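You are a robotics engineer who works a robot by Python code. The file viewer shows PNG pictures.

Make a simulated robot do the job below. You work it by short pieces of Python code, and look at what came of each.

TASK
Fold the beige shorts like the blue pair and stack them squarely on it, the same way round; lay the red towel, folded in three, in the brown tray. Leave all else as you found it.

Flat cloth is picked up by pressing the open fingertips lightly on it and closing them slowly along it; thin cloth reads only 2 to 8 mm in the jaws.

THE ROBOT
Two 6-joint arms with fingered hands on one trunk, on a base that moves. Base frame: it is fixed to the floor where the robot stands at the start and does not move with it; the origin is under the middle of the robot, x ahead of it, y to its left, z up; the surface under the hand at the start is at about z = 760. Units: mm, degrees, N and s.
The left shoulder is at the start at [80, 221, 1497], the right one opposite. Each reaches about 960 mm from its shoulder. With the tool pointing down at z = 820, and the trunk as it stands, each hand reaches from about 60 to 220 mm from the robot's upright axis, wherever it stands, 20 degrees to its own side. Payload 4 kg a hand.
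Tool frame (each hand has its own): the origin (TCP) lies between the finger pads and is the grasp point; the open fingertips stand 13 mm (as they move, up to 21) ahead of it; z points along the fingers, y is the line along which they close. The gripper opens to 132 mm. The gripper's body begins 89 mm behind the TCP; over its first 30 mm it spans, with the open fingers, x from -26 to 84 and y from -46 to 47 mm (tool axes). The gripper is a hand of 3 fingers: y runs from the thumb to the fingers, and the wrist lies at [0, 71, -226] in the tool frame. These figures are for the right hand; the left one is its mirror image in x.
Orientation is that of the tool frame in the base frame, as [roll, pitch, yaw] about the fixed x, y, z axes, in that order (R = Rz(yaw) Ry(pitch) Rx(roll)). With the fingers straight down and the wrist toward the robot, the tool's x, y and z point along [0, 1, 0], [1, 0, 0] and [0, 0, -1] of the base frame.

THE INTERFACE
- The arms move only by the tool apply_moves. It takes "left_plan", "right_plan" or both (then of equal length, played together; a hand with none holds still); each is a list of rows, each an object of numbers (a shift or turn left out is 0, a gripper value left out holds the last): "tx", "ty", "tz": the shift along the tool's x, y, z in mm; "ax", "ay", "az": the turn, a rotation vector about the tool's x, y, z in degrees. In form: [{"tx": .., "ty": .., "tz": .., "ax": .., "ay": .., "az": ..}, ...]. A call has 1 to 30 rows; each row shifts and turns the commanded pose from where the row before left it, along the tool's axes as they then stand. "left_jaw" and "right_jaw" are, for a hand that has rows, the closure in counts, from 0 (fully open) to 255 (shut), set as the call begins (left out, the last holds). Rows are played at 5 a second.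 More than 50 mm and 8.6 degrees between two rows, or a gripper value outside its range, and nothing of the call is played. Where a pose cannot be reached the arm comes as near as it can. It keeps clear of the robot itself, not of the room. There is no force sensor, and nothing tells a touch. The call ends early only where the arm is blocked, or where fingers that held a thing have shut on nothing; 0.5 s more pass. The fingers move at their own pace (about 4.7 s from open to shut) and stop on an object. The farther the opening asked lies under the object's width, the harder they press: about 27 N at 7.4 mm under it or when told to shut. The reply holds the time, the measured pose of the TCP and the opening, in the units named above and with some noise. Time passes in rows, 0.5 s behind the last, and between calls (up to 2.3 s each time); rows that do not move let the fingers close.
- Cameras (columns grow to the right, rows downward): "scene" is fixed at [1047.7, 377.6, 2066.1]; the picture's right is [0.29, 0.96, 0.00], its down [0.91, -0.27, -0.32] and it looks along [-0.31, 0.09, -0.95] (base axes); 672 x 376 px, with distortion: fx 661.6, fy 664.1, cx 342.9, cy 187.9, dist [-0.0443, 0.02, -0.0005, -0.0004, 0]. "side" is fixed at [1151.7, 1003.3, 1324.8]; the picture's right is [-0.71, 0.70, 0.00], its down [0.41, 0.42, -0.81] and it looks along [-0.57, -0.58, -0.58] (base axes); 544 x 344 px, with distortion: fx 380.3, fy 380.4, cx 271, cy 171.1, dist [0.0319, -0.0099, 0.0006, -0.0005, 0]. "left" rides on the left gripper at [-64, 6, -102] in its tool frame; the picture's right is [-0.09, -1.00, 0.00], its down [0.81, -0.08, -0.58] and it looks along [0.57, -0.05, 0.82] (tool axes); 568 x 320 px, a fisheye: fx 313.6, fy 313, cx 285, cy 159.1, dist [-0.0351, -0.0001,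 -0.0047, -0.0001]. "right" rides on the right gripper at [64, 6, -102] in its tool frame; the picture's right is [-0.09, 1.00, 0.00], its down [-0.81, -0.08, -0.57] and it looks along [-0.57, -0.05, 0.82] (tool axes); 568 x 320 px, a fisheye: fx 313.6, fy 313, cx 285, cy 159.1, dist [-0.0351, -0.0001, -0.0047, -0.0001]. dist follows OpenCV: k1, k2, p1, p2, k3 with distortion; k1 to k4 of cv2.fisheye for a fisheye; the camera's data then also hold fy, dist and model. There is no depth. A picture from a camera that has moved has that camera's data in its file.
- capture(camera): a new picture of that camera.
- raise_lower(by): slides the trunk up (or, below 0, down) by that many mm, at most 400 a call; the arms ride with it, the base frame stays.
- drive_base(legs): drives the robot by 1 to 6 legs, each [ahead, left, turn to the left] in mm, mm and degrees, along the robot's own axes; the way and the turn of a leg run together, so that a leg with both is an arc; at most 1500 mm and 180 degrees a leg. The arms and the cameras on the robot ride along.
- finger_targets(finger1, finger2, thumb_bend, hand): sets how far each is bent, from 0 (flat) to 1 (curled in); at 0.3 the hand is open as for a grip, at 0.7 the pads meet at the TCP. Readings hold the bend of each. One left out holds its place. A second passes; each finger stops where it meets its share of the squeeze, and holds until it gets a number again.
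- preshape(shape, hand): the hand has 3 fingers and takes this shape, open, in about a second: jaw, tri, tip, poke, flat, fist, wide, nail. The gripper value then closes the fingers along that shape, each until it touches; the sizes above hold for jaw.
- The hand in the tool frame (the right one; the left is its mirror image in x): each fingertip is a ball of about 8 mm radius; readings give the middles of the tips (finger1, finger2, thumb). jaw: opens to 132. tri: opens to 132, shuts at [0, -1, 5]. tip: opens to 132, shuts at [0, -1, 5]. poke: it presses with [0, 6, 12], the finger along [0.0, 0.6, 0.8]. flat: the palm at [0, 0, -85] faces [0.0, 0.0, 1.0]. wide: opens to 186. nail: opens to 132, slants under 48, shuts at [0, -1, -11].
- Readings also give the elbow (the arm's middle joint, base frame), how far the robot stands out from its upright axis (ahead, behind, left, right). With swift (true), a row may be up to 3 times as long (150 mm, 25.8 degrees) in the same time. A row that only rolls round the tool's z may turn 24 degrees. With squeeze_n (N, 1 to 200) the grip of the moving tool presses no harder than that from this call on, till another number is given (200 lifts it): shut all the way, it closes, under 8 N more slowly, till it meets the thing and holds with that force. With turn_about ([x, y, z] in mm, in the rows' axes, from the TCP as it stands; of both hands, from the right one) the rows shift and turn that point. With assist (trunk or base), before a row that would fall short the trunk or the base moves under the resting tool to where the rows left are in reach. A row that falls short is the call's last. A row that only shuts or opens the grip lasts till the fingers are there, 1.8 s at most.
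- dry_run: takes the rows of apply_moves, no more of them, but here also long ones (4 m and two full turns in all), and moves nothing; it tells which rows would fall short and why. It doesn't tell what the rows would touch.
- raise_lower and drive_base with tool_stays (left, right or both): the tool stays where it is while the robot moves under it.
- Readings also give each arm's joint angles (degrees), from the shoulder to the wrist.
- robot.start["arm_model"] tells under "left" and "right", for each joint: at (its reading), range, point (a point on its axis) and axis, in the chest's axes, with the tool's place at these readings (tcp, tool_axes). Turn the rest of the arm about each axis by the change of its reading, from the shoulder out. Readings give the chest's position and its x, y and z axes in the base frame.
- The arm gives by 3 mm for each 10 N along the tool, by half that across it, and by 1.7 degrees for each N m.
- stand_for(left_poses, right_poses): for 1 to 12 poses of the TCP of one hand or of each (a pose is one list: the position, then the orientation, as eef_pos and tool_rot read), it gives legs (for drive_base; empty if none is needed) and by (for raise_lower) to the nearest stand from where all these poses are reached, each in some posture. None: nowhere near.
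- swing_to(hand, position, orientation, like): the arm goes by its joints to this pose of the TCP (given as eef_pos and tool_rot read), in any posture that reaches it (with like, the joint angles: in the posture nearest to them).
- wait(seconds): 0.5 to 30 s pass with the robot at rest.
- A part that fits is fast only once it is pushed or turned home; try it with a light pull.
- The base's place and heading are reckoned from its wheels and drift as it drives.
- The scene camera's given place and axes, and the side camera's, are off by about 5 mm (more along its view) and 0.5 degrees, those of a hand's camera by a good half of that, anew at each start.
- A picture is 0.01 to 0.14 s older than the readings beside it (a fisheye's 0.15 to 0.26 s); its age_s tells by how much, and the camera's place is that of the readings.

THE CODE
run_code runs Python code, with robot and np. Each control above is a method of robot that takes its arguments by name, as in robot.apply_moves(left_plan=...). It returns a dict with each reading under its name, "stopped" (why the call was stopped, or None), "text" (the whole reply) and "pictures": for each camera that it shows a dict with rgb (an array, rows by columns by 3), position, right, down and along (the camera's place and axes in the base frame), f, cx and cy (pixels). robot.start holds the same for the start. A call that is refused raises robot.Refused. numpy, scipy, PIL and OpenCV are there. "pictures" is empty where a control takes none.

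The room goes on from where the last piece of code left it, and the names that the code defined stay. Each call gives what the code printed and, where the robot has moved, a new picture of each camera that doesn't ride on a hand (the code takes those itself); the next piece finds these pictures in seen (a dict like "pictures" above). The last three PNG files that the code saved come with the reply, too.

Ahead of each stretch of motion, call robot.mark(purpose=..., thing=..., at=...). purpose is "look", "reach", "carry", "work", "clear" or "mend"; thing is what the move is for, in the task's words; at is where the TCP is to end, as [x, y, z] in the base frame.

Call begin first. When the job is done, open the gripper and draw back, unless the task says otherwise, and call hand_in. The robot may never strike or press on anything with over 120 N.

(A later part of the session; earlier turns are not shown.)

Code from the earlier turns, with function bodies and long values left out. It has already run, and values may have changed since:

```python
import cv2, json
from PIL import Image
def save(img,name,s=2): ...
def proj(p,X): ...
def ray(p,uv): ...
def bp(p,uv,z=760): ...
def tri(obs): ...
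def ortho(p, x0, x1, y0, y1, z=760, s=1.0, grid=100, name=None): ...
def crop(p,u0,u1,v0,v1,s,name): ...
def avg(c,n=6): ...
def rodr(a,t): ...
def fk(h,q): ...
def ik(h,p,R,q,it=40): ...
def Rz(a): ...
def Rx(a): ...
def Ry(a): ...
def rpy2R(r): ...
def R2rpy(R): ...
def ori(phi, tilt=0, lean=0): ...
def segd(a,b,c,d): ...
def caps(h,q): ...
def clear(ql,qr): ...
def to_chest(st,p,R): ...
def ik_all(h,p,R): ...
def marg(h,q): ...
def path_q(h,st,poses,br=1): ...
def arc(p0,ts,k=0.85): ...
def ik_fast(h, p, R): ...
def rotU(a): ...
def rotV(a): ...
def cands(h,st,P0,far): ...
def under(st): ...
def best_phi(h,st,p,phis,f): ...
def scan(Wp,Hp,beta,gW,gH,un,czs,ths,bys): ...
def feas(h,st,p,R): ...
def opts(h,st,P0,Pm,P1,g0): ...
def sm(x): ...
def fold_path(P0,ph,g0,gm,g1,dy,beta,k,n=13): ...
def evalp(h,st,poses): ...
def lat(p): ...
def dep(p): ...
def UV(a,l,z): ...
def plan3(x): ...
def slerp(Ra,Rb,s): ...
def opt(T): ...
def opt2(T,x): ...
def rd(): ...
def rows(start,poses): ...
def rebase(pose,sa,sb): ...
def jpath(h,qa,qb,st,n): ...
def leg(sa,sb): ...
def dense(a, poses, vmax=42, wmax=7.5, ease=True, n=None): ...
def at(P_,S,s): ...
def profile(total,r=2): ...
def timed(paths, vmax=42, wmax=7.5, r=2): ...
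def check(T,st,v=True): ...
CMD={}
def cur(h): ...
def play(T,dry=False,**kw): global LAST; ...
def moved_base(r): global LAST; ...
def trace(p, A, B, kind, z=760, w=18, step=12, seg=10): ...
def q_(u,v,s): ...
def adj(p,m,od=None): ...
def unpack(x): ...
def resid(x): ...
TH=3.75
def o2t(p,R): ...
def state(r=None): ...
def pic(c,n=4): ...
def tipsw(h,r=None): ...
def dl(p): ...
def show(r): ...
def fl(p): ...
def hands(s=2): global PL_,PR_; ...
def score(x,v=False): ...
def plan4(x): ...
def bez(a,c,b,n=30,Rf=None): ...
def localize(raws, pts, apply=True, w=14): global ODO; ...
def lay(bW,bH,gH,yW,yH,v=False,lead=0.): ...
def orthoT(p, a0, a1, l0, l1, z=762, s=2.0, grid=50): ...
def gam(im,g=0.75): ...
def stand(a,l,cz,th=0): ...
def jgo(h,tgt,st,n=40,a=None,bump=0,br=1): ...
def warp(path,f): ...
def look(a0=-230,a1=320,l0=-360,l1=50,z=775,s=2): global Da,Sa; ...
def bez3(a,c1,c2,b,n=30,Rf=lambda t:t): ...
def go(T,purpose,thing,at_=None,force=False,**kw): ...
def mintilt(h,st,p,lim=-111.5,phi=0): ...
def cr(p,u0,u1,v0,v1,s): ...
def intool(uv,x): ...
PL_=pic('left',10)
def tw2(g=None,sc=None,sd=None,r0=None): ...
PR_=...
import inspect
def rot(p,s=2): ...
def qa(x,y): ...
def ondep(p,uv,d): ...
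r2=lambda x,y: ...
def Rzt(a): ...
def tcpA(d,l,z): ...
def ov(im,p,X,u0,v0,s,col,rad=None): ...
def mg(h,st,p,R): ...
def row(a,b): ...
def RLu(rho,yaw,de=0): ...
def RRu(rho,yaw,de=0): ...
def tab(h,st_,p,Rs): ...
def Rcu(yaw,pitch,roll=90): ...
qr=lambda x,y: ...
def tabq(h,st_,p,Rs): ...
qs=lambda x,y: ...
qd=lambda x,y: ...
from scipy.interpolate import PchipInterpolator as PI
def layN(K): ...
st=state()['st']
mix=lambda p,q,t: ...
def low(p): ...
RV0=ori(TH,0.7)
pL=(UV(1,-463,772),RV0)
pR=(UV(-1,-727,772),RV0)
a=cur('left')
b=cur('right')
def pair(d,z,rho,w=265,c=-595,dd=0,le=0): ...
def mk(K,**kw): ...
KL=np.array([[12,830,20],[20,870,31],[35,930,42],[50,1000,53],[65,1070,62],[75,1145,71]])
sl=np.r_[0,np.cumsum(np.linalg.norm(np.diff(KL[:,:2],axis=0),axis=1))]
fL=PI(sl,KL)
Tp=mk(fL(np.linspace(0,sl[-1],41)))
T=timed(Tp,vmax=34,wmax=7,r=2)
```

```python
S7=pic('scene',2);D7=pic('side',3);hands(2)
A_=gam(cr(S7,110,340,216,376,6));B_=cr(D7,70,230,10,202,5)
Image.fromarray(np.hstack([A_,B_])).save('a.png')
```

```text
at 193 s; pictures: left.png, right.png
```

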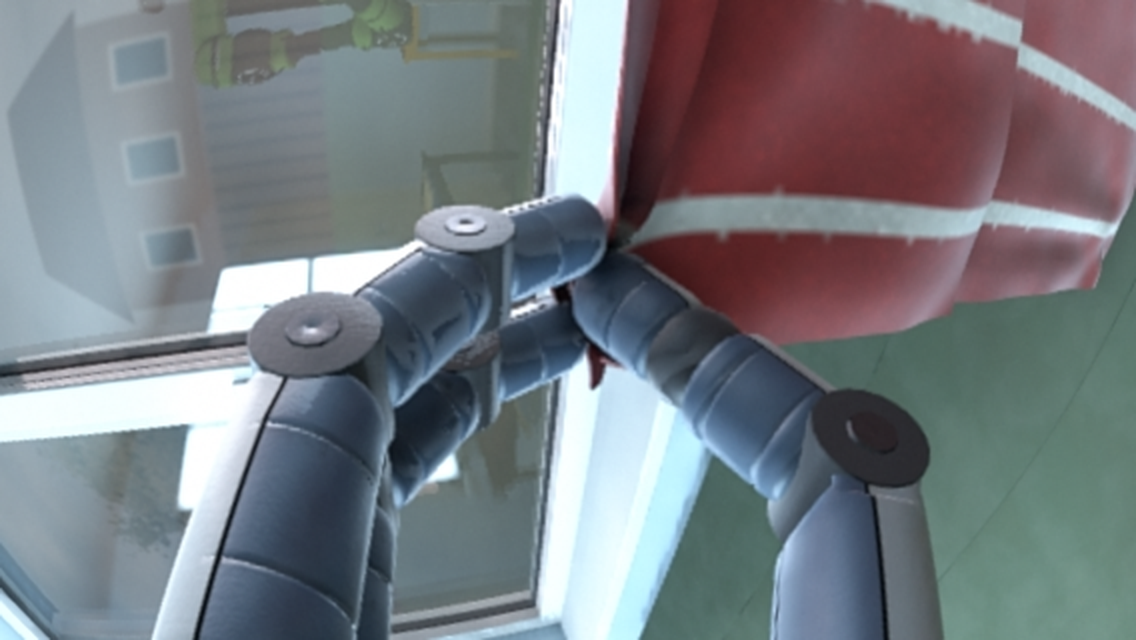

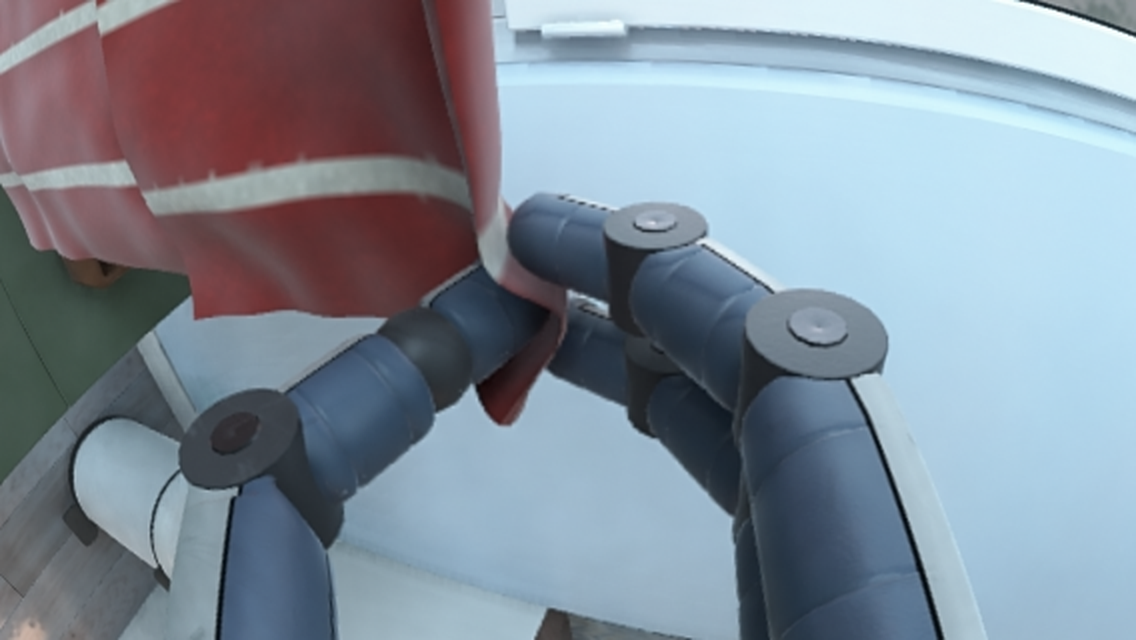

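```python
S7=pic('scene',4);D7=pic('side',6);PL7=pic('left',4);PR7=pic('right',4)
Image.fromarray(cr(D7,50,190,0,200,7)).save('d1.png')
Image.fromarray(gam(cr(S7,80,340,266,376,6))).save('d2.png')
```

```text
at 193 s; pictures: d1.png, d2.png
```

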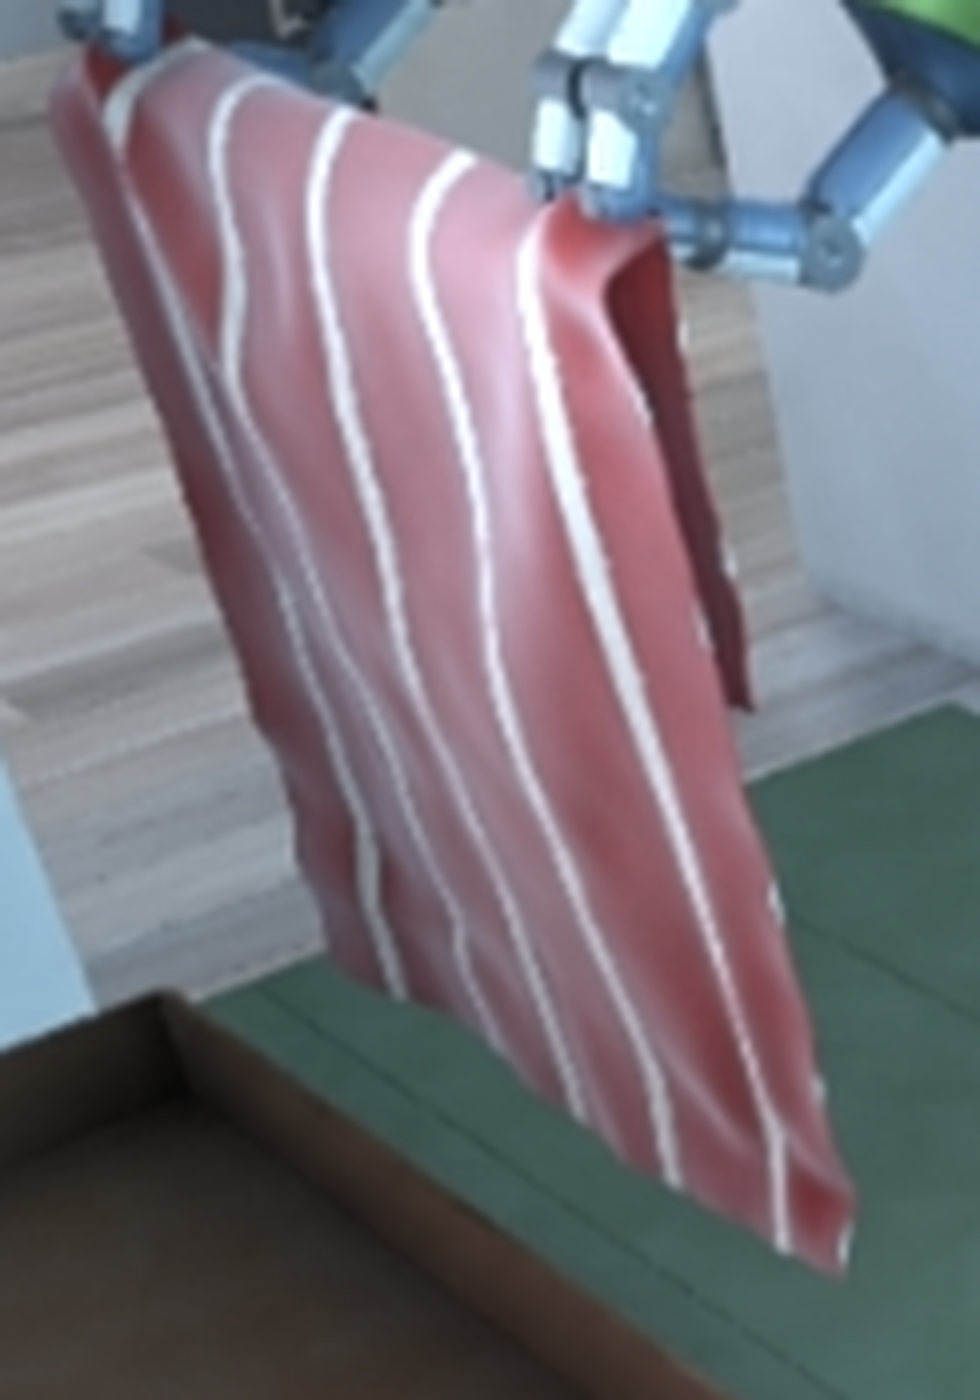

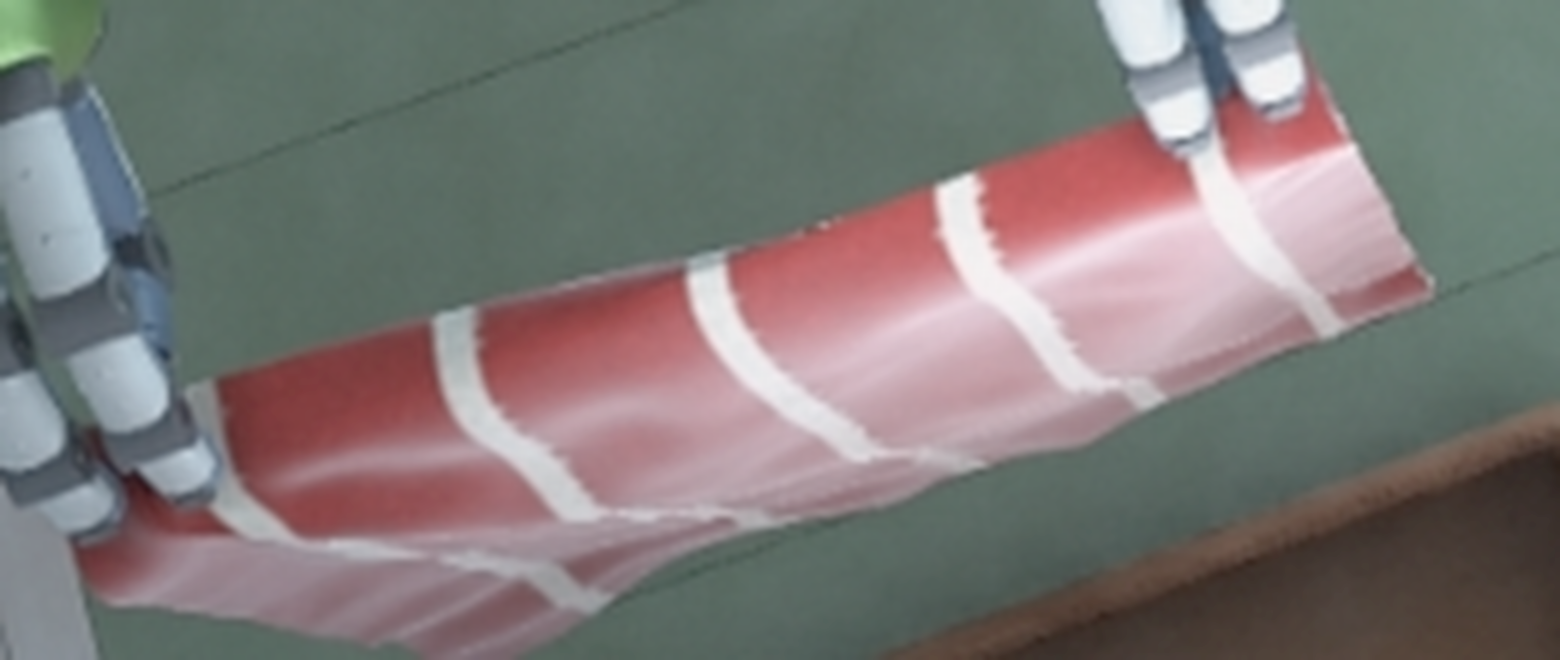

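```python
qs=lambda x,y: np.array([80+(x+.5)/6-.5,266+(y+.5)/6-.5]); qd=lambda x,y: np.array([50+(x+.5)/7-.5,(y+.5)/7-.5])
for nm,s_,d_ in (('A',(1432,293),(843,1276)),('s1',(1333,335),(785,1252)),('s2',(1157,402),(677,1188)),('s3',(975,466),(583,1118)),('s4',(770,523),(497,1055)),('s5',(595,607),(402,998))):
    X,e=tri([(S7,qs(*s_)),(D7,qd(*d_))]);print(nm,dl(X).round(),e)
X,e=tri([(PL7,q_(952,314,2)),(D7,qd(755,712))]);print('B (short third, left)',dl(X).round(),e)
for z in (1000,1010,1020): print('C',dl(bp(PR7,q_(195,317,2),z)).round(), 'R s5', dl(bp(PR7,q_(148,205,2),z)).round(),'L s1',dl(bp(PL7,q_(982,220,2),z)).round())
```

```text
A [  90. -430.  837.] [0.2, 0.2]
s1 [  90. -463.  830.] [0.2, 0.2]
s2 [  90. -521.  828.] [0.5, 0.5]
s3 [  89. -579.  829.] [0.0, 0.0]
s4 [  83. -645.  824.] [0.6, 0.6]
s5 [  88. -701.  827.] [0.4, 0.4]
B (short third, left) [  74. -442. 1016.] [0.6, 0.6]
C [  87. -762. 1000.] R s5 [  86. -717. 1000.] L s1 [  86. -469. 1000.]
C [  81. -757. 1010.] R s5 [  80. -714. 1010.] L s1 [  80. -472. 1010.]
C [  75. -751. 1020.] R s5 [  75. -711. 1020.] L s1 [  75. -475. 1020.]
at 193 s; pictures: none, as the robot has not moved
```

```python
import time
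def simfold(path,Lg=0.019,mu=0.7,muf=0.7,n1=66,n2=27,ds=0.005,th=0.003,snap=(),vv=0.17):
    # path: rows of dep,z,tilt (mm); returns shapes
    path=np.array(path,float);seg=np.hypot(*np.diff(path[:,:2],axis=0).T)/1000;tt=np.r_[0,np.cumsum(np.maximum(seg/vv,0.02))]+0.7
    N=n1+n2+2;g=9.8;Bq=g*Lg**3/ds**4;ks=900/ds**2;dt=1.1e-4
    def pose(t):
        v=[np.interp(t,tt,path[:,i]) for i in range(3)];r=np.radians(v[2]);return np.array(v[:2])/1000,np.array([np.sin(r),-np.cos(r)]),np.array([np.cos(r),np.sin(r)])
    p,zt,yt=pose(0);X=np.zeros((N,2));i2=n1+1
    for o,n,sg in ((0,n1,1),(i2,n2,-1)):
        X[o]=p+sg*yt*th*.55;d=zt.copy()
        for k in range(1,n+1):
            X[o+k]=X[o+k-1]+d*ds;d=d+np.array([0,-.4]);d/=np.linalg.norm(d)
    V=np.zeros_like(X);E=np.array([i for i in range(N-1) if i!=n1]);Bn=np.array([i for i in range(1,N-1) if i not in (n1,n1+1)])
    fix=[0,1,i2,i2+1];out=[];sn=list(snap);pairs=None;kc=2.2e7*0.25;fl_=0.769
    nb=np.abs(np.arange(N)[:,None]-E[None,:]-.5)>2; nb|=((np.arange(N)[:,None]<=n1)!=(E[None,:]<=n1))
    for it in range(int((tt[-1]+0.3)/dt)):
        t=it*dt
        if it%40==0:
            M=(X[E]+X[E+1])/2;D=np.hypot(X[:,None,0]-M[None,:,0],X[:,None,1]-M[None,:,1]);pi,pj=np.where((D<0.008)&nb);pj=E[pj]
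            pa,za,ya=pose(t);pb,zb,yb=pose(t+40*dt)
            Fa=np.array([pa+ya*th*.55,pa+ya*th*.55+za*ds,pa-ya*th*.55,pa-ya*th*.55+za*ds]);Fb=np.array([pb+yb*th*.55,pb+yb*th*.55+zb*ds,pb-yb*th*.55,pb-yb*th*.55+zb*ds]);VF=(Fb-Fa)/(40*dt);X[fix]=Fa
        F=np.zeros_like(X);F[:,1]=-g
        e=X[E+1]-X[E];l=np.hypot(e[:,0],e[:,1]);u=e/l[:,None];f=(ks*(l-ds)+600*((V[E+1]-V[E])*u).sum(1))[:,None]*u;F[E]+=f;F[E+1]-=f
        c=Bq*(X[Bn-1]-2*X[Bn]+X[Bn+1])+60*(V[Bn-1]-2*V[Bn]+V[Bn+1]);F[Bn-1]-=c;F[Bn]+=2*c;F[Bn+1]-=c
        pen=fl_-X[:,1];m=pen>0
        if m.any():
            fn=np.maximum(kc*pen[m]-1500*V[m,1],0);F[m,1]+=fn;F[m,0]-=np.clip(V[m,0]*6000,-muf*fn,muf*fn)
        if len(pi):
            s_=X[pj+1]-X[pj];w=np.clip(((X[pi]-X[pj])*s_).sum(1)/(s_*s_).sum(1),0,1);d=X[pi]-X[pj]-w[:,None]*s_;dn=np.hypot(d[:,0],d[:,1]);m=dn<th
            if m.any():
                a_,b_,w_=pi[m],pj[m],w[m][:,None];n=d[m]/dn[m][:,None];vr=V[a_]-V[b_]*(1-w_)-V[b_+1]*w_;vn=(vr*n).sum(1)
                fn=np.maximum(kc*.3*(th-dn[m])-300*vn,0);tg=np.c_[-n[:,1],n[:,0]];ft=np.clip((vr*tg).sum(1)*1000,-mu*fn,mu*fn)
                f=fn[:,None]*n-ft[:,None]*tg;np.add.at(F,a_,f);np.add.at(F,b_,-f*(1-w_));np.add.at(F,b_+1,-f*w_)
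        V+=dt*(F-(12 if t<0.7 else 4)*V);V[fix]=VF;X+=dt*V
        if sn and t>=tt[sn[0]]: out.append(X.copy()*1000);sn.pop(0)
    out.append(X.copy()*1000);return out
def drawf(outs,name,n1=66):
    im=np.full((620,1700,3),255,np.uint8)
    for j,out in enumerate(outs):
        tr=lambda P:np.c_[(P[:,0]-120)*2+j*565,(1060-P[:,1])*2].astype(np.int32)
        cv2.polylines(im,[tr(np.array([[139,810],[139,768],[383,768],[383,810]]))],False,(120,80,40),2)
        for k,X in enumerate(out):
            c=int(200*(1-k/(len(out)-1)))
            cv2.polylines(im,[tr(X[:n1+1])],False,(255,c,c),1);cv2.polylines(im,[tr(X[n1+1:])],False,(c,c,255),1)
    Image.fromarray(im).save(name)
P1=[(170,1110,64),(172,1088,62),(195,1070,60),(240,1040,58),(300,990,56),(345,945,55),(348,925,52),(325,900,45),(280,865,36),(235,828,28),(200,800,22)]
t0=time.time();o1=simfold(P1,snap=(3,5,6,7,8,9));print(time.time()-t0)
drawf([o1],'sim.png');X=o1[-1];print('edge',X[66],'crease',X[:67,0].max(),'F1 end',X[-1], 'hang',)
```

```text
6.11883807182312
edge [166.23 769.  ] crease 337.576962619126 F1 end [320.84 771.98] hang
at 193 s; pictures: sim.png
```

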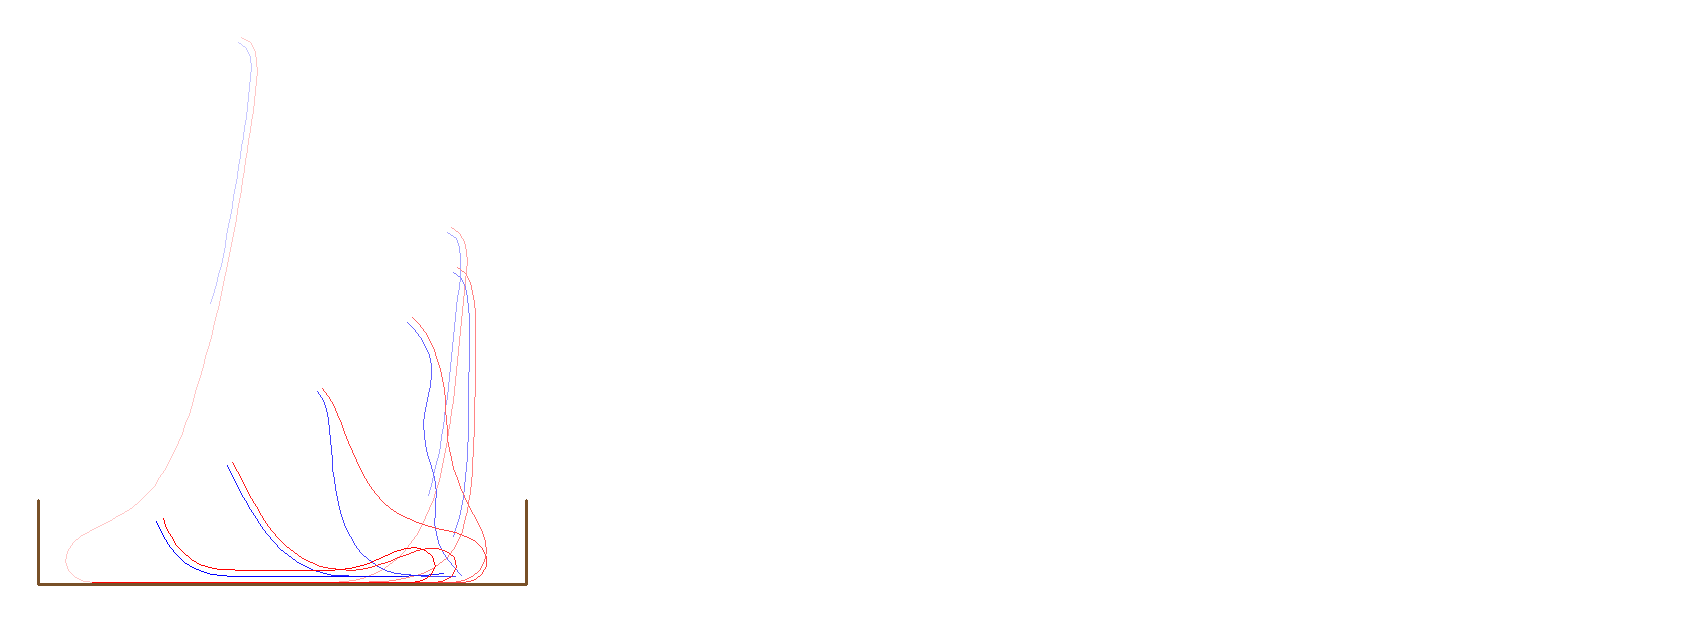

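```python
src=inspect.getsource(simfold)
src=src.replace("snap=(),vv=0.17):","snap=(),vv=0.17,curl=0):").replace("c=Bq*(X[Bn-1]-2*X[Bn]+X[Bn+1])","tn=(X[Bn+1]-X[Bn-1])/2;c=Bq*(X[Bn-1]-2*X[Bn]+X[Bn+1]-k0[:,None]*np.c_[-tn[:,1],tn[:,0]])").replace("    fix=[0,1","    k0=np.where((Bn>n1-8)&(Bn<n1-3),np.radians(curl)/4,0.)\n    fix=[0,1")
exec(src)
P2=[(152,1125,66),(154,1104,64),(170,1090,63),(200,1079,62),(240,1058,60),(295,1012,58),(340,962,56),(350,935,54),(338,908,49),(300,872,40),(245,830,30),(200,798,22)]
outs=[]
for Lg,cu in ((0.015,25),(0.019,25),(0.026,25)):
    o=simfold(P2,Lg=Lg,curl=cu,snap=(3,4,5,6,7,8,9,10));X=o[-1];outs.append(o);print(Lg,'edge',X[66].round(),'crease',X[:67,0].max().round(),'F1 end',X[-1].round())
drawf(outs,'sim.png')
```

```text
0.015 edge [173. 769.] crease 342.0 F1 end [321. 772.]
0.019 edge [178. 769.] crease 344.0 F1 end [322. 772.]
0.026 edge [184. 769.] crease 345.0 F1 end [322. 772.]
at 193 s; pictures: sim.png
```

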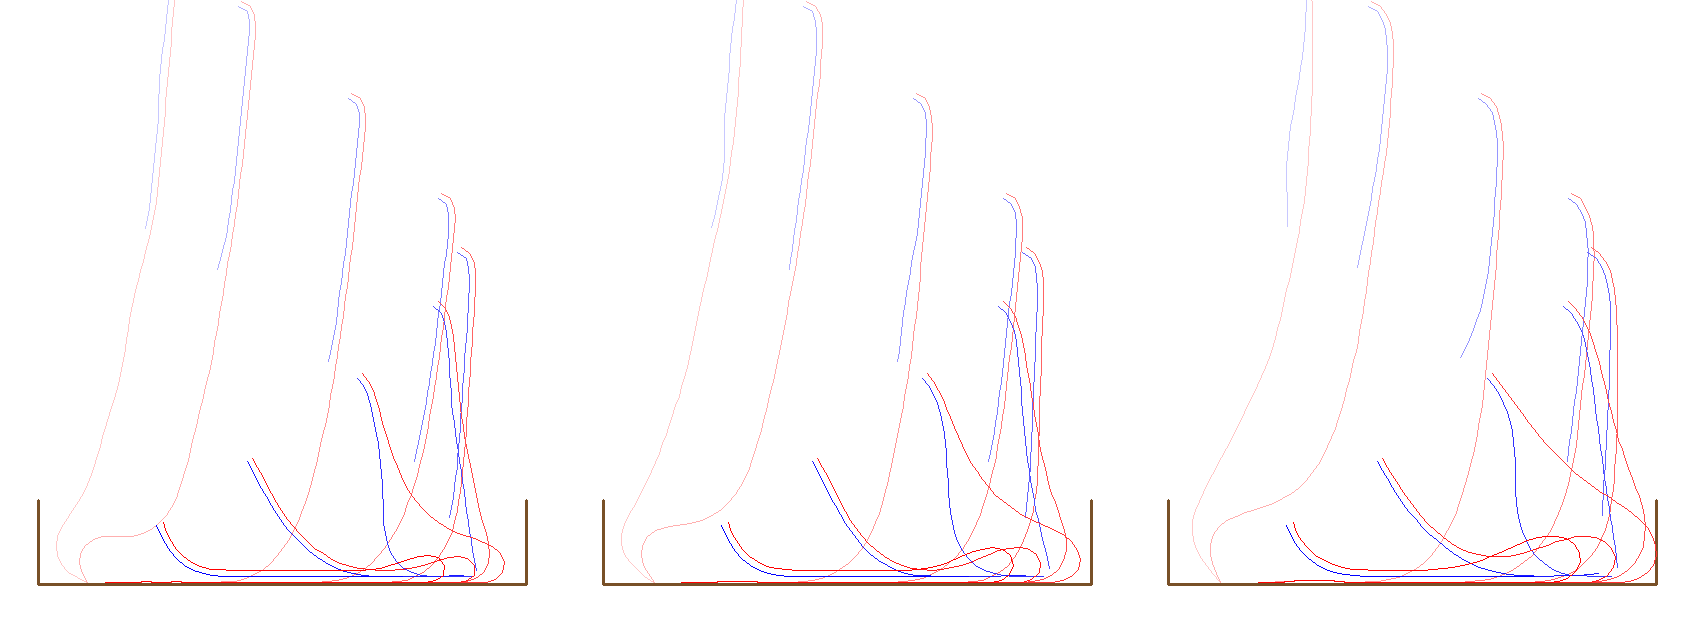

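```python
s0=state()['st'];d0=dep(np.array([s0[0],s0[1],0]));l0=lat(np.array([s0[0],s0[1],0]));th0=s0[2]-TH;print(d0,l0,th0)
for fw in (80,100,120):
    st_=stand(d0+fw*np.cos(np.radians(th0)),l0+fw*np.sin(np.radians(th0)),1440,th0);print(fw)
    T=mk(P2,c=-604);Q=check(T,st_,False)
    print(' L',[round(mg('left',st_,*p)[1]) for p in T['left']],np.round(Q['left'][:,4]))
    print(' R',[round(mg('right',st_,*p)[1]) for p in T['right']],np.round(Q['right'][:,4]))
```

```text
-544.175939721972 -451.58721522733873 -5.527789777444789
80
 L [436, 447, 466, 496, 539, 606, 668, 691, 703, 708, 710, 716] [-108. -107. -106. -103.  -99.  -90.  -79.  -73.  -73.  -78.  -84.  -86.]
 R [415, 428, 450, 483, 531, 603, 668, 693, 705, 709, 711, 716] [-107. -106. -104. -102.  -98.  -89.  -77.  -72.  -72.  -78.  -84.  -87.]
100
 L [420, 431, 450, 479, 522, 589, 651, 674, 686, 691, 694, 700] [-110. -109. -107. -104. -101.  -92.  -81.  -77.  -78.  -83.  -89.  -92.]
 R [397, 410, 432, 465, 513, 585, 650, 675, 687, 692, 694, 699] [-108. -107. -105. -103. -100.  -91.  -80.  -76.  -77.  -83.  -90.  -93.]
120
 L [404, 415, 434, 462, 505, 572, 634, 657, 669, 675, 678, 685] [-111. -110. -108. -106. -102.  -94.  -84.  -80.  -81.  -87.  -92.  -95.]
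 R [379, 392, 414, 447, 494, 567, 633, 658, 670, 675, 678, 683] [-108. -107. -106. -104. -101.  -93.  -83.  -79.  -81.  -87.  -93.  -97.]
at 193 s; pictures: none, as the robot has not moved
```

```python
robot.mark(purpose='carry',thing='red towel (to the brown tray)',at=fl(UV(175,-472,1145)))
r=robot.drive_base(legs=[[100,0,0]]); moved_base(r); CMD.clear(); st=state()['st']
```

```text
t 195.5 stopped None stand [ 325.88  314.81   -1.68 1440.2 ]
  left pos [ 944.03  345.25 1146.7 ] dl [ 175.39 -474.24 1146.7 ] err [ 0.69 -0.26  0.7 ] gap 0.0 bend [0.72, 0.72, 0.69] 
     tips [[-11.5, 2.4, 5.8], [11.5, 2.8, 5.1], [0.0, -8.7, 3.0]] tipz [1147.05 1147.7  1137.5 ] q [ -28.7   12.   121.2  -17.6 -106.1   25.1]
  right pos [ 961.13   81.99 1146.7 ] dl [ 175.24 -738.05 1146.7 ] err [0.66 0.92 0.6 ] gap 0.0 bend [0.73, 0.73, 0.68] 
     tips [[11.8, 0.7, 4.7], [-11.6, 2.5, 4.2], [-0.1, -9.7, 2.4]] tipz [1145.85 1147.71 1136.74] q [   1.4    9.1  125.1    3.7 -103.1   -5.2]
at 196 s; pictures: scene, side
```

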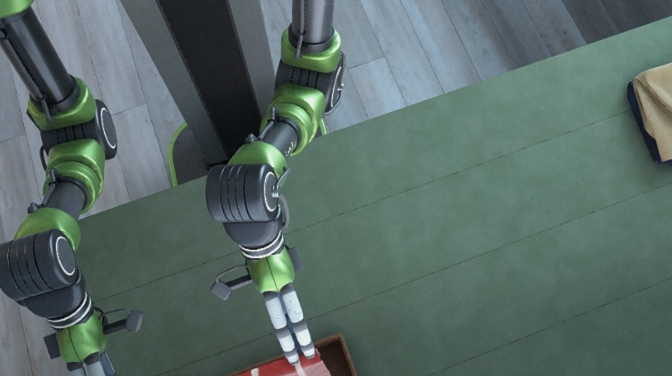

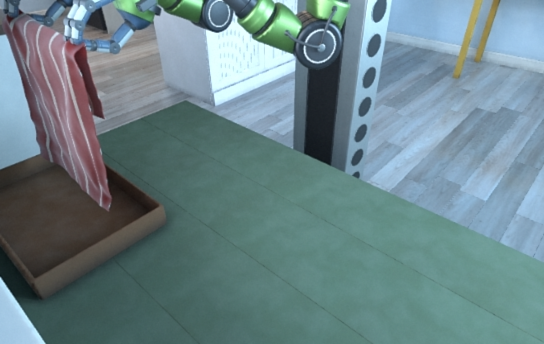

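```python
D8=pic('side',6);hands(2)
im=cr(D8,0,190,10,300,5).copy()
for h in ('left','right'):
    for t in tipsw(h): ov(im,D8,t,0,10,5,(255,255,0),8)
Image.fromarray(im).save('d1.png')
print([dl(cur(h)[0]) for h in ('left','right')])
```

```text
[array([ 175.39, -474.24, 1146.7 ]), array([ 175.24, -738.05, 1146.7 ])]
at 199 s; pictures: left.png, right.png, d1.png
```

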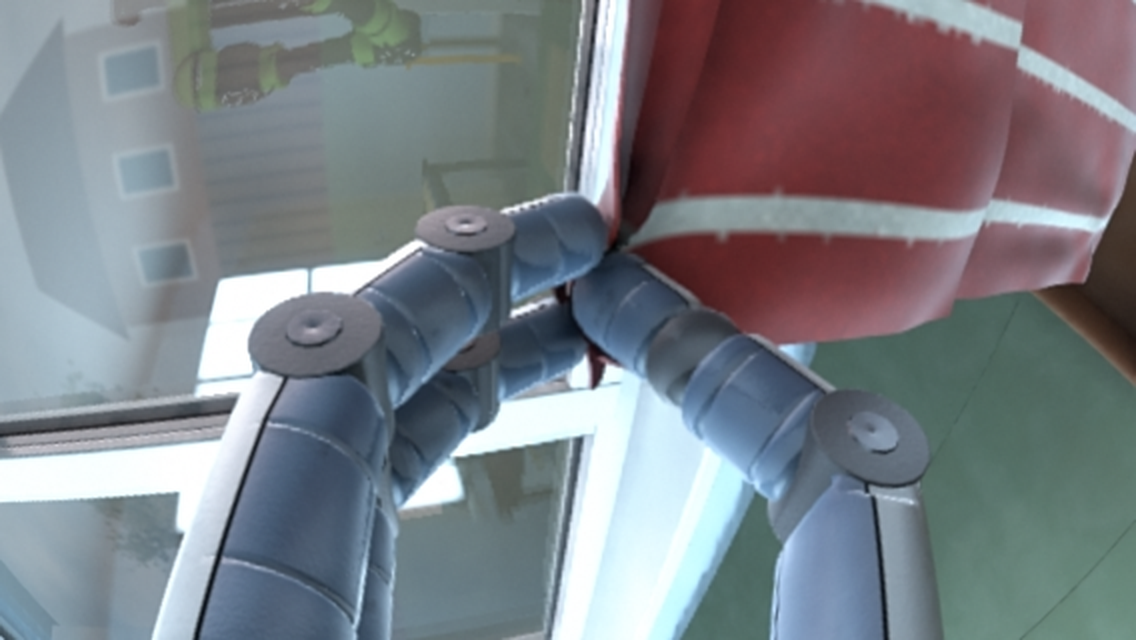

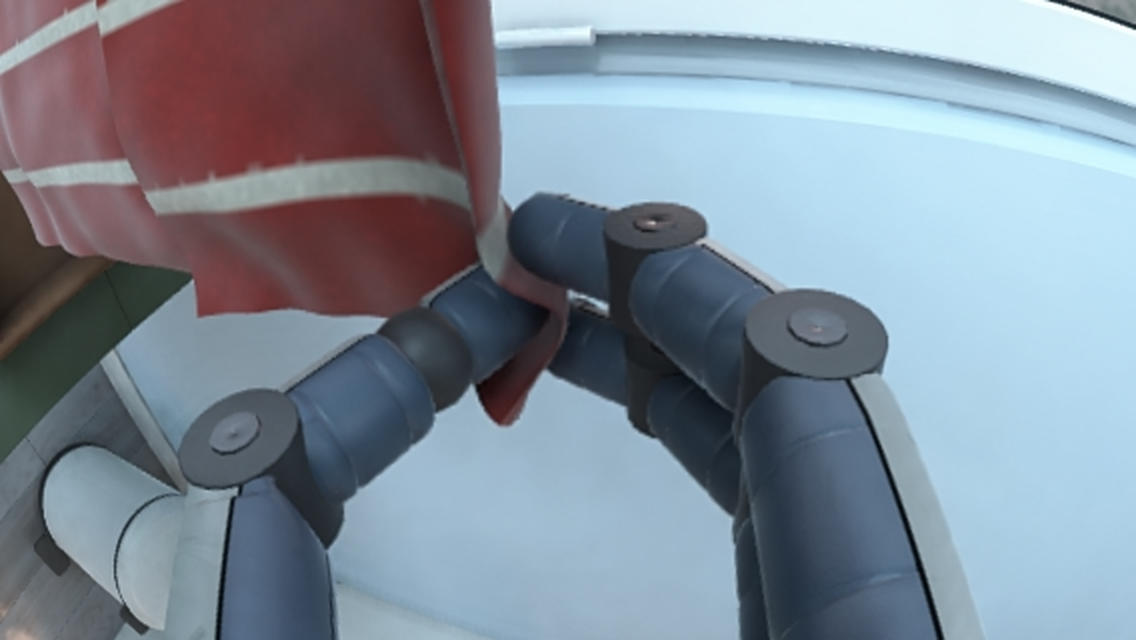

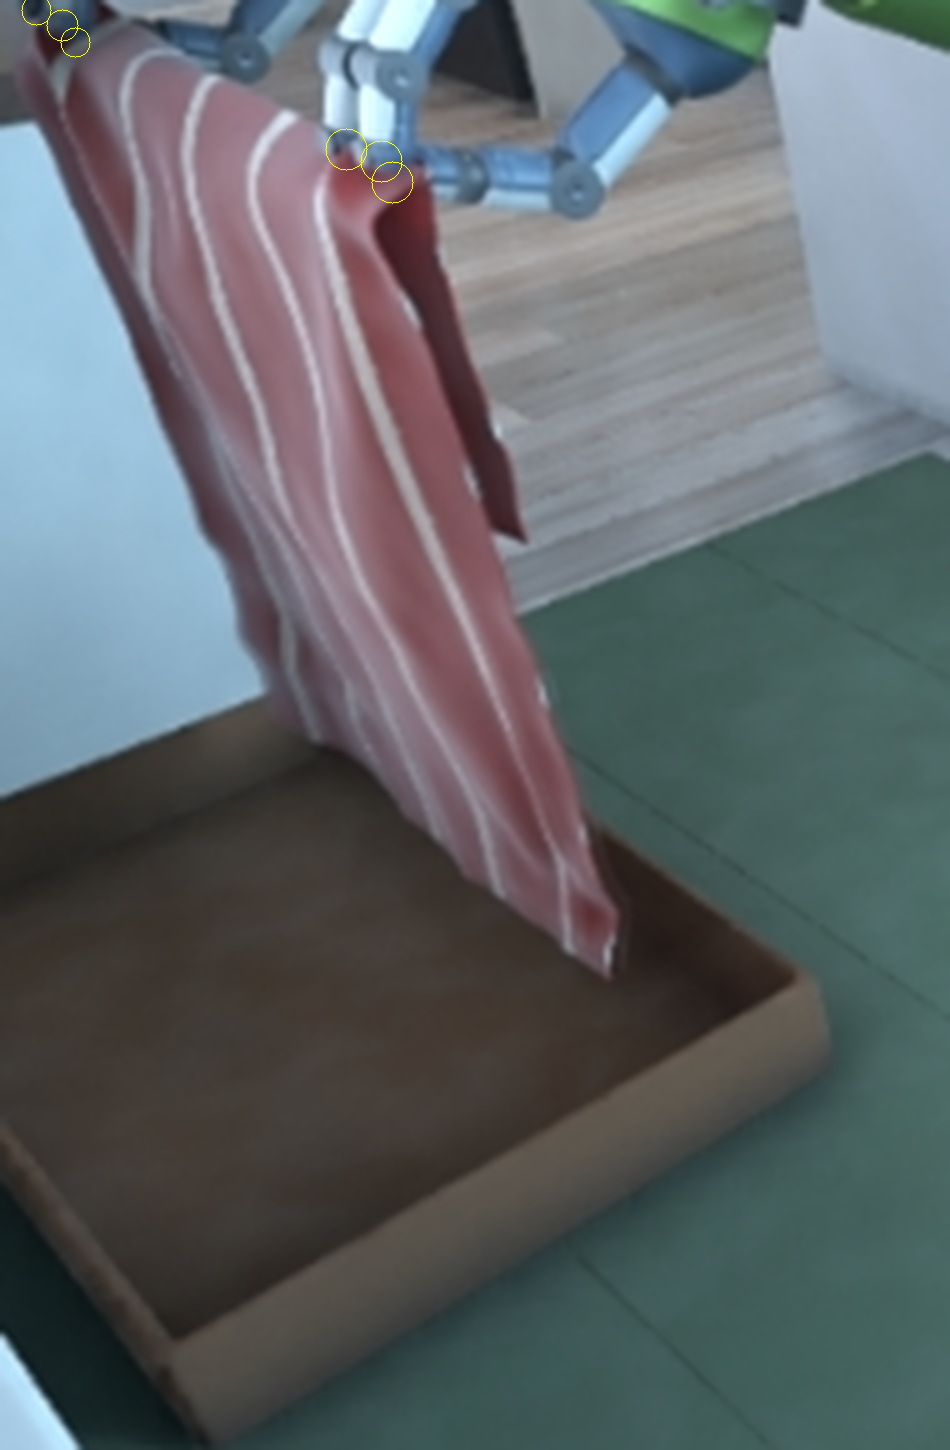

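```python
a=cur('left');b=cur('right')
K3=np.array([[175.3,1146.7,71],[166,1132,69],[158,1116,67],[158,1101,65],[174,1088,63],[203,1076,62],[242,1056,60],[270,1034,59],[296,1010,58],[320,984,57],[337,963,56],[345,950,55]])
T=mk(K3[1:],c=-605,w=264.5);check(T,st)
if go(T,'work','red towel (first third into the tray)'):
    D9=pic('side',4);hands(2);Image.fromarray(cr(D9,0,190,70,310,6)).save('d1.png')
```

```text
left 11 rows; Lmax 660 margin 8.3 max dq [2.71 4.54 9.55 1.94 5.22 1.31] zmin 950.0 end [-16.7   34.14  59.43  -5.58 -79.86  22.45]
right 11 rows; Lmax 661 margin 10.5 max dq [ 0.59  5.22 10.15  0.43  5.22  0.3 ] zmin 950.0 end [ -0.96  34.21  59.38   1.13 -78.84  -4.55]
clear [69, 69, 69, 69, 69, 69, 69, 69, 69, 69, 69]
t 201.9 stopped None stand [ 325.88  314.81   -1.68 1440.2 ]
  left pos [1113.63  357.19  949.5 ] dl [ 345.41 -473.41  949.5 ] err [ 0.45 -0.63 -0.5 ] gap 0.0 bend [0.72, 0.72, 0.69] 
     tips [[-11.5, 2.4, 5.8], [11.5, 2.8, 5.1], [0.0, -8.7, 3.0]] tipz [948.11 948.88 940.66] q [-16.6  32.9  62.4  -5.8 -81.3  22.4]
  right pos [1131.32   94.54  949.1 ] dl [ 345.89 -736.66  949.1 ] err [ 0.84  0.65 -0.9 ] gap 0.0 bend [0.73, 0.72, 0.68] 
     tips [[11.8, 0.7, 4.7], [-11.6, 2.5, 4.2], [-0.1, -9.7, 2.4]] tipz [947.01 948.73 939.77] q [ -1.3  33.3  61.6   1.2 -79.6  -4.5]
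at 202 s; pictures: scene, side, left.png, right.png, d1.png
```

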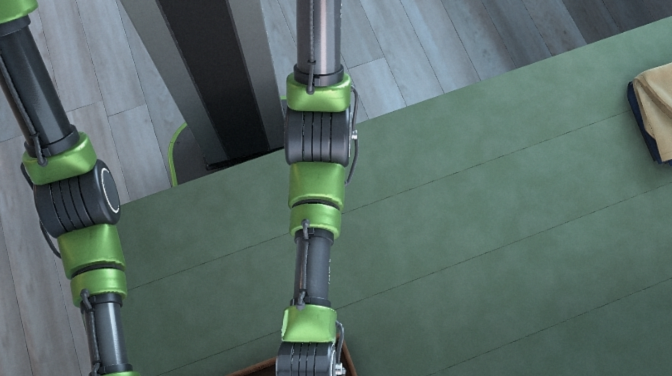

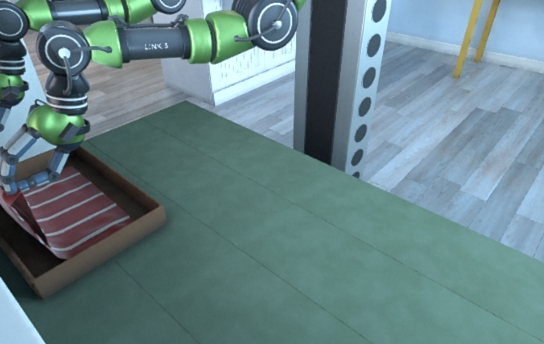

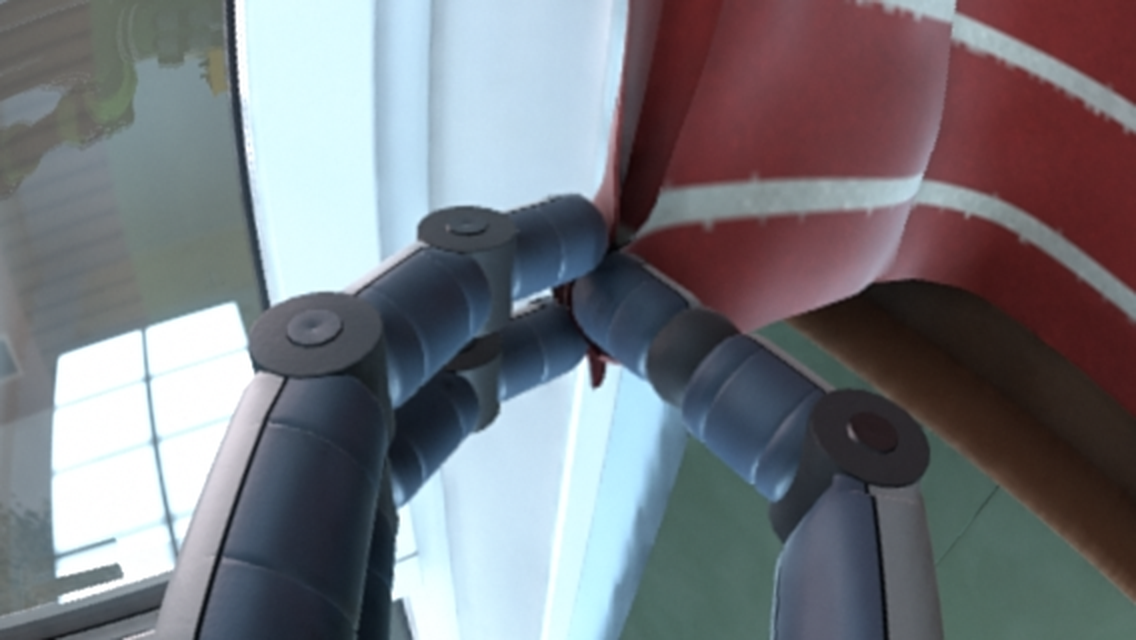

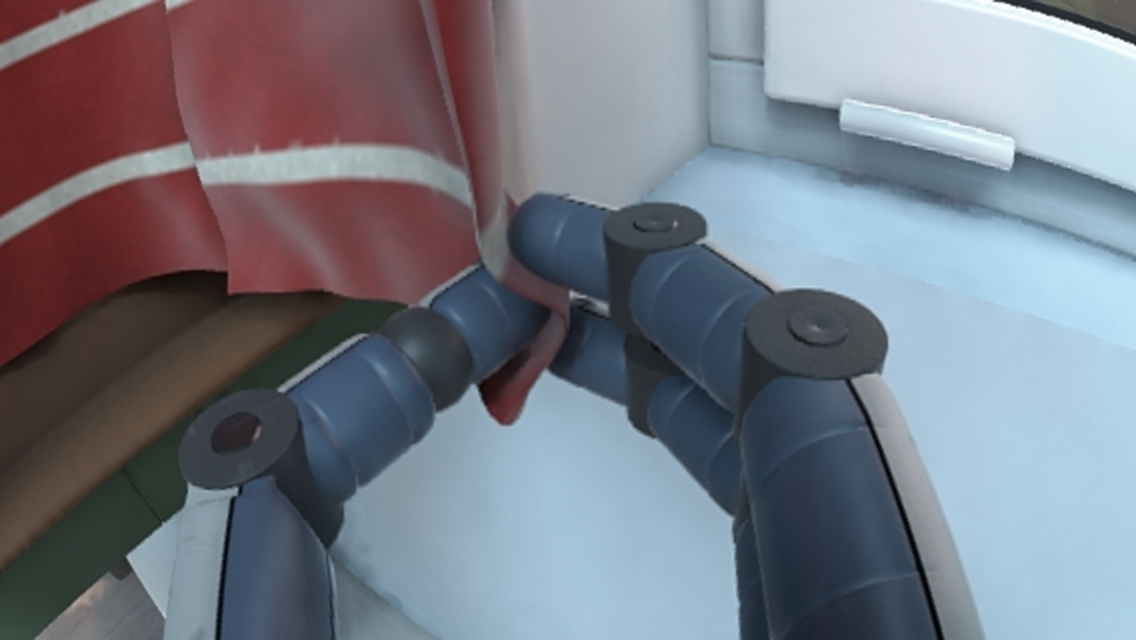

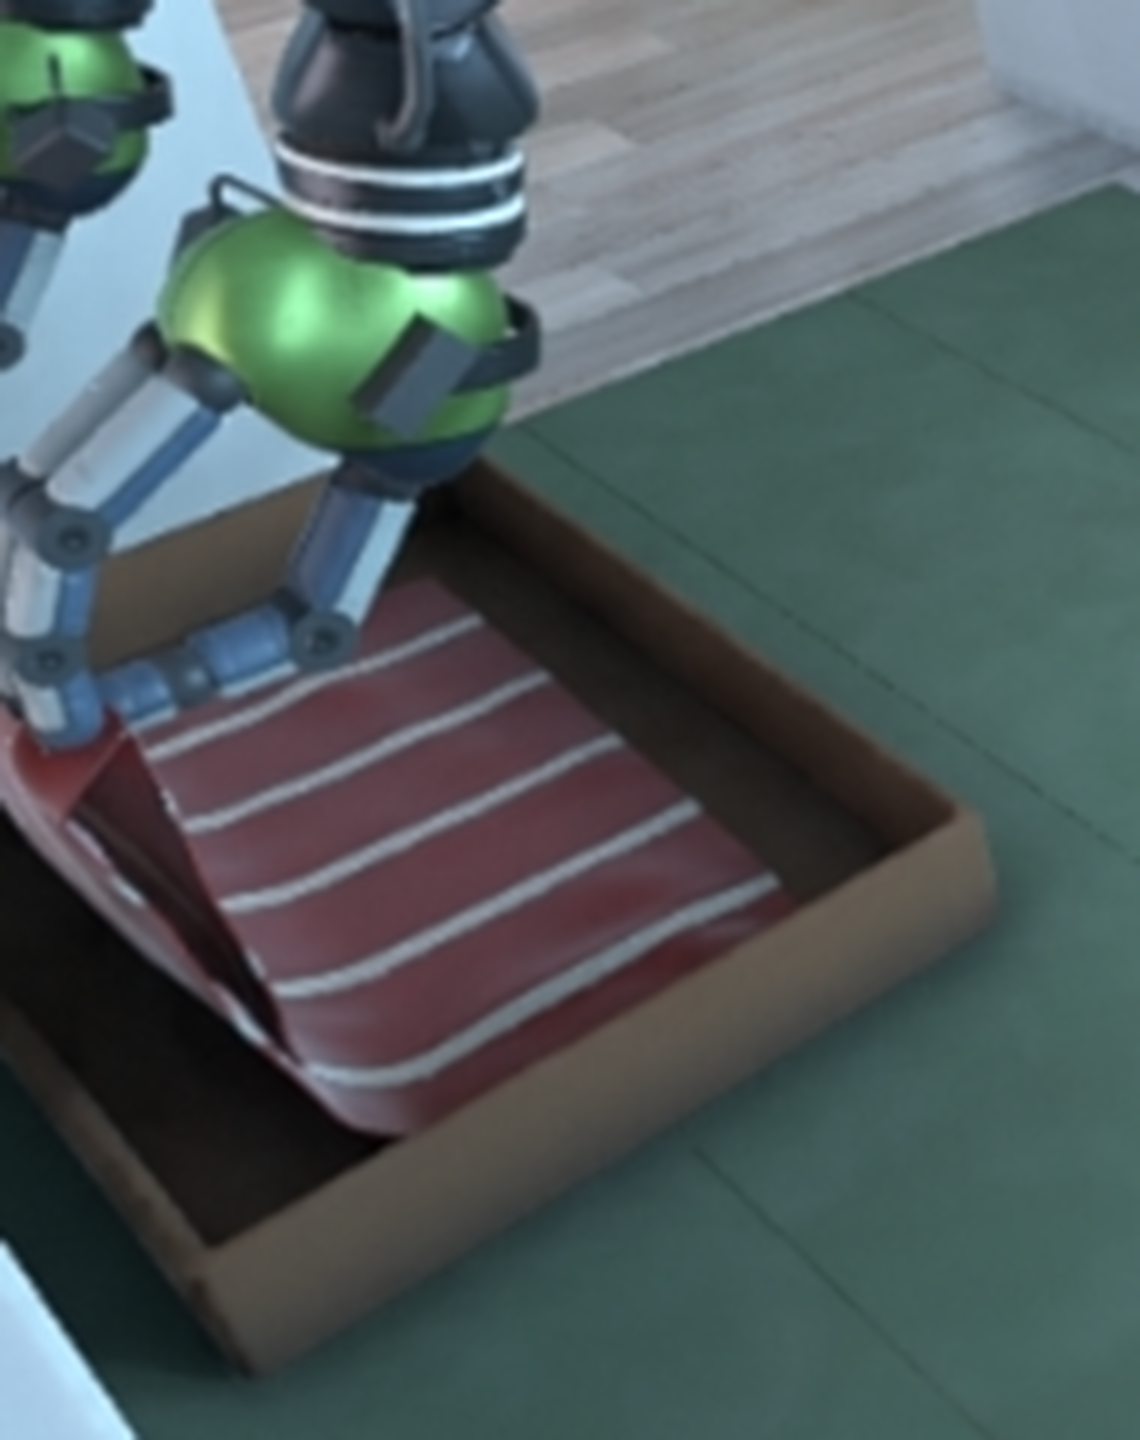

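```python
qd=lambda x,y: np.array([(x+.5)/6-.5,70+(y+.5)/6-.5])
for z in (768,771):
    print(z,[dl(bp(D9,qd(*p),z)).round().tolist()[:2] for p in ((432,577),(483,618),(548,674),(621,736),(698,803),(776,880))])
    print('  mid',[dl(bp(D9,qd(*p),z)).round().tolist()[:2] for p in ((330,675),(350,762),(400,838),(450,930),(520,1015))])
print('tray',[dl(bp(D9,qd(*p),811)).round().tolist() for p in ((968,808),(470,455),(205,1265))])
print('floor corner',[dl(bp(D9,qd(455,513),z)).round().tolist() for z in (765,768,771)])
for z in (765,769): print('hand', dl(bp(PL_,q_(1130,310,2),z)).round(),dl(bp(PL_,q_(1130,393,2),z)).round(),dl(bp(PR_,q_(4,230,2),z)).round(),dl(bp(PR_,q_(4,362,2),z)).round())
print(dl(bp(PL_,q_(950,432,2),811)).round(),dl(bp(PR_,q_(100,490,2),811)).round())
```

```text
768 [[168.0, -763.0], [168.0, -717.0], [170.0, -659.0], [171.0, -599.0], [172.0, -539.0], [176.0, -479.0]]
  mid [[228.0, -725.0], [247.0, -663.0], [255.0, -604.0], [265.0, -542.0], [269.0, -483.0]]
771 [[170.0, -758.0], [170.0, -712.0], [171.0, -655.0], [172.0, -595.0], [173.0, -535.0], [177.0, -475.0]]
  mid [[229.0, -720.0], [248.0, -658.0], [256.0, -600.0], [266.0, -538.0], [270.0, -480.0]]
tray [[131.0, -412.0, 811.0], [135.0, -770.0, 811.0], [384.0, -407.0, 811.0]]
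floor corner [[137.0, -810.0, 765.0], [138.0, -805.0, 768.0], [140.0, -800.0, 771.0]]
hand [ 250. -470.  765.] [ 232. -443.  765.] [ 265. -715.  765.] [ 241. -758.  765.]
hand [ 251. -472.  769.] [ 233. -445.  769.] [ 265. -714.  769.] [ 241. -757.  769.]
[ 290. -405.  811.] [ 250. -802.  811.]
at 202 s; pictures: none, as the robot has not moved
```

```python
K4=np.array([[347,932,53],[337,908,49],[318,886,44],[294,866,38],[268,846,33],[243,829,28],[220,815,24],[203,805,22]])
outs=[]
for Lg in (0.015,0.019,0.024):
    o=simfold(np.r_[K3,K4],Lg=Lg,curl=0,snap=(11,13,15,17));X=o[-1];outs.append(o)
    k=np.argmax(X[:67,1]<777); flat=X[k,0]-5*k
    print(Lg,'edge',X[66].round(),'crease',X[:67,0].max().round(),'F1 end',X[-1].round(),'TCP point when flat',round(flat),'apex',round(flat-18))
drawf(outs,'sim.png')
```

```text
0.015 edge [179. 769.] crease 345.0 F1 end [321. 772.] TCP point when flat 190 apex 172
0.019 edge [180. 769.] crease 344.0 F1 end [321. 772.] TCP point when flat 190 apex 172
0.024 edge [183. 769.] crease 345.0 F1 end [321. 772.] TCP point when flat 190 apex 172
at 202 s; pictures: sim.png
```

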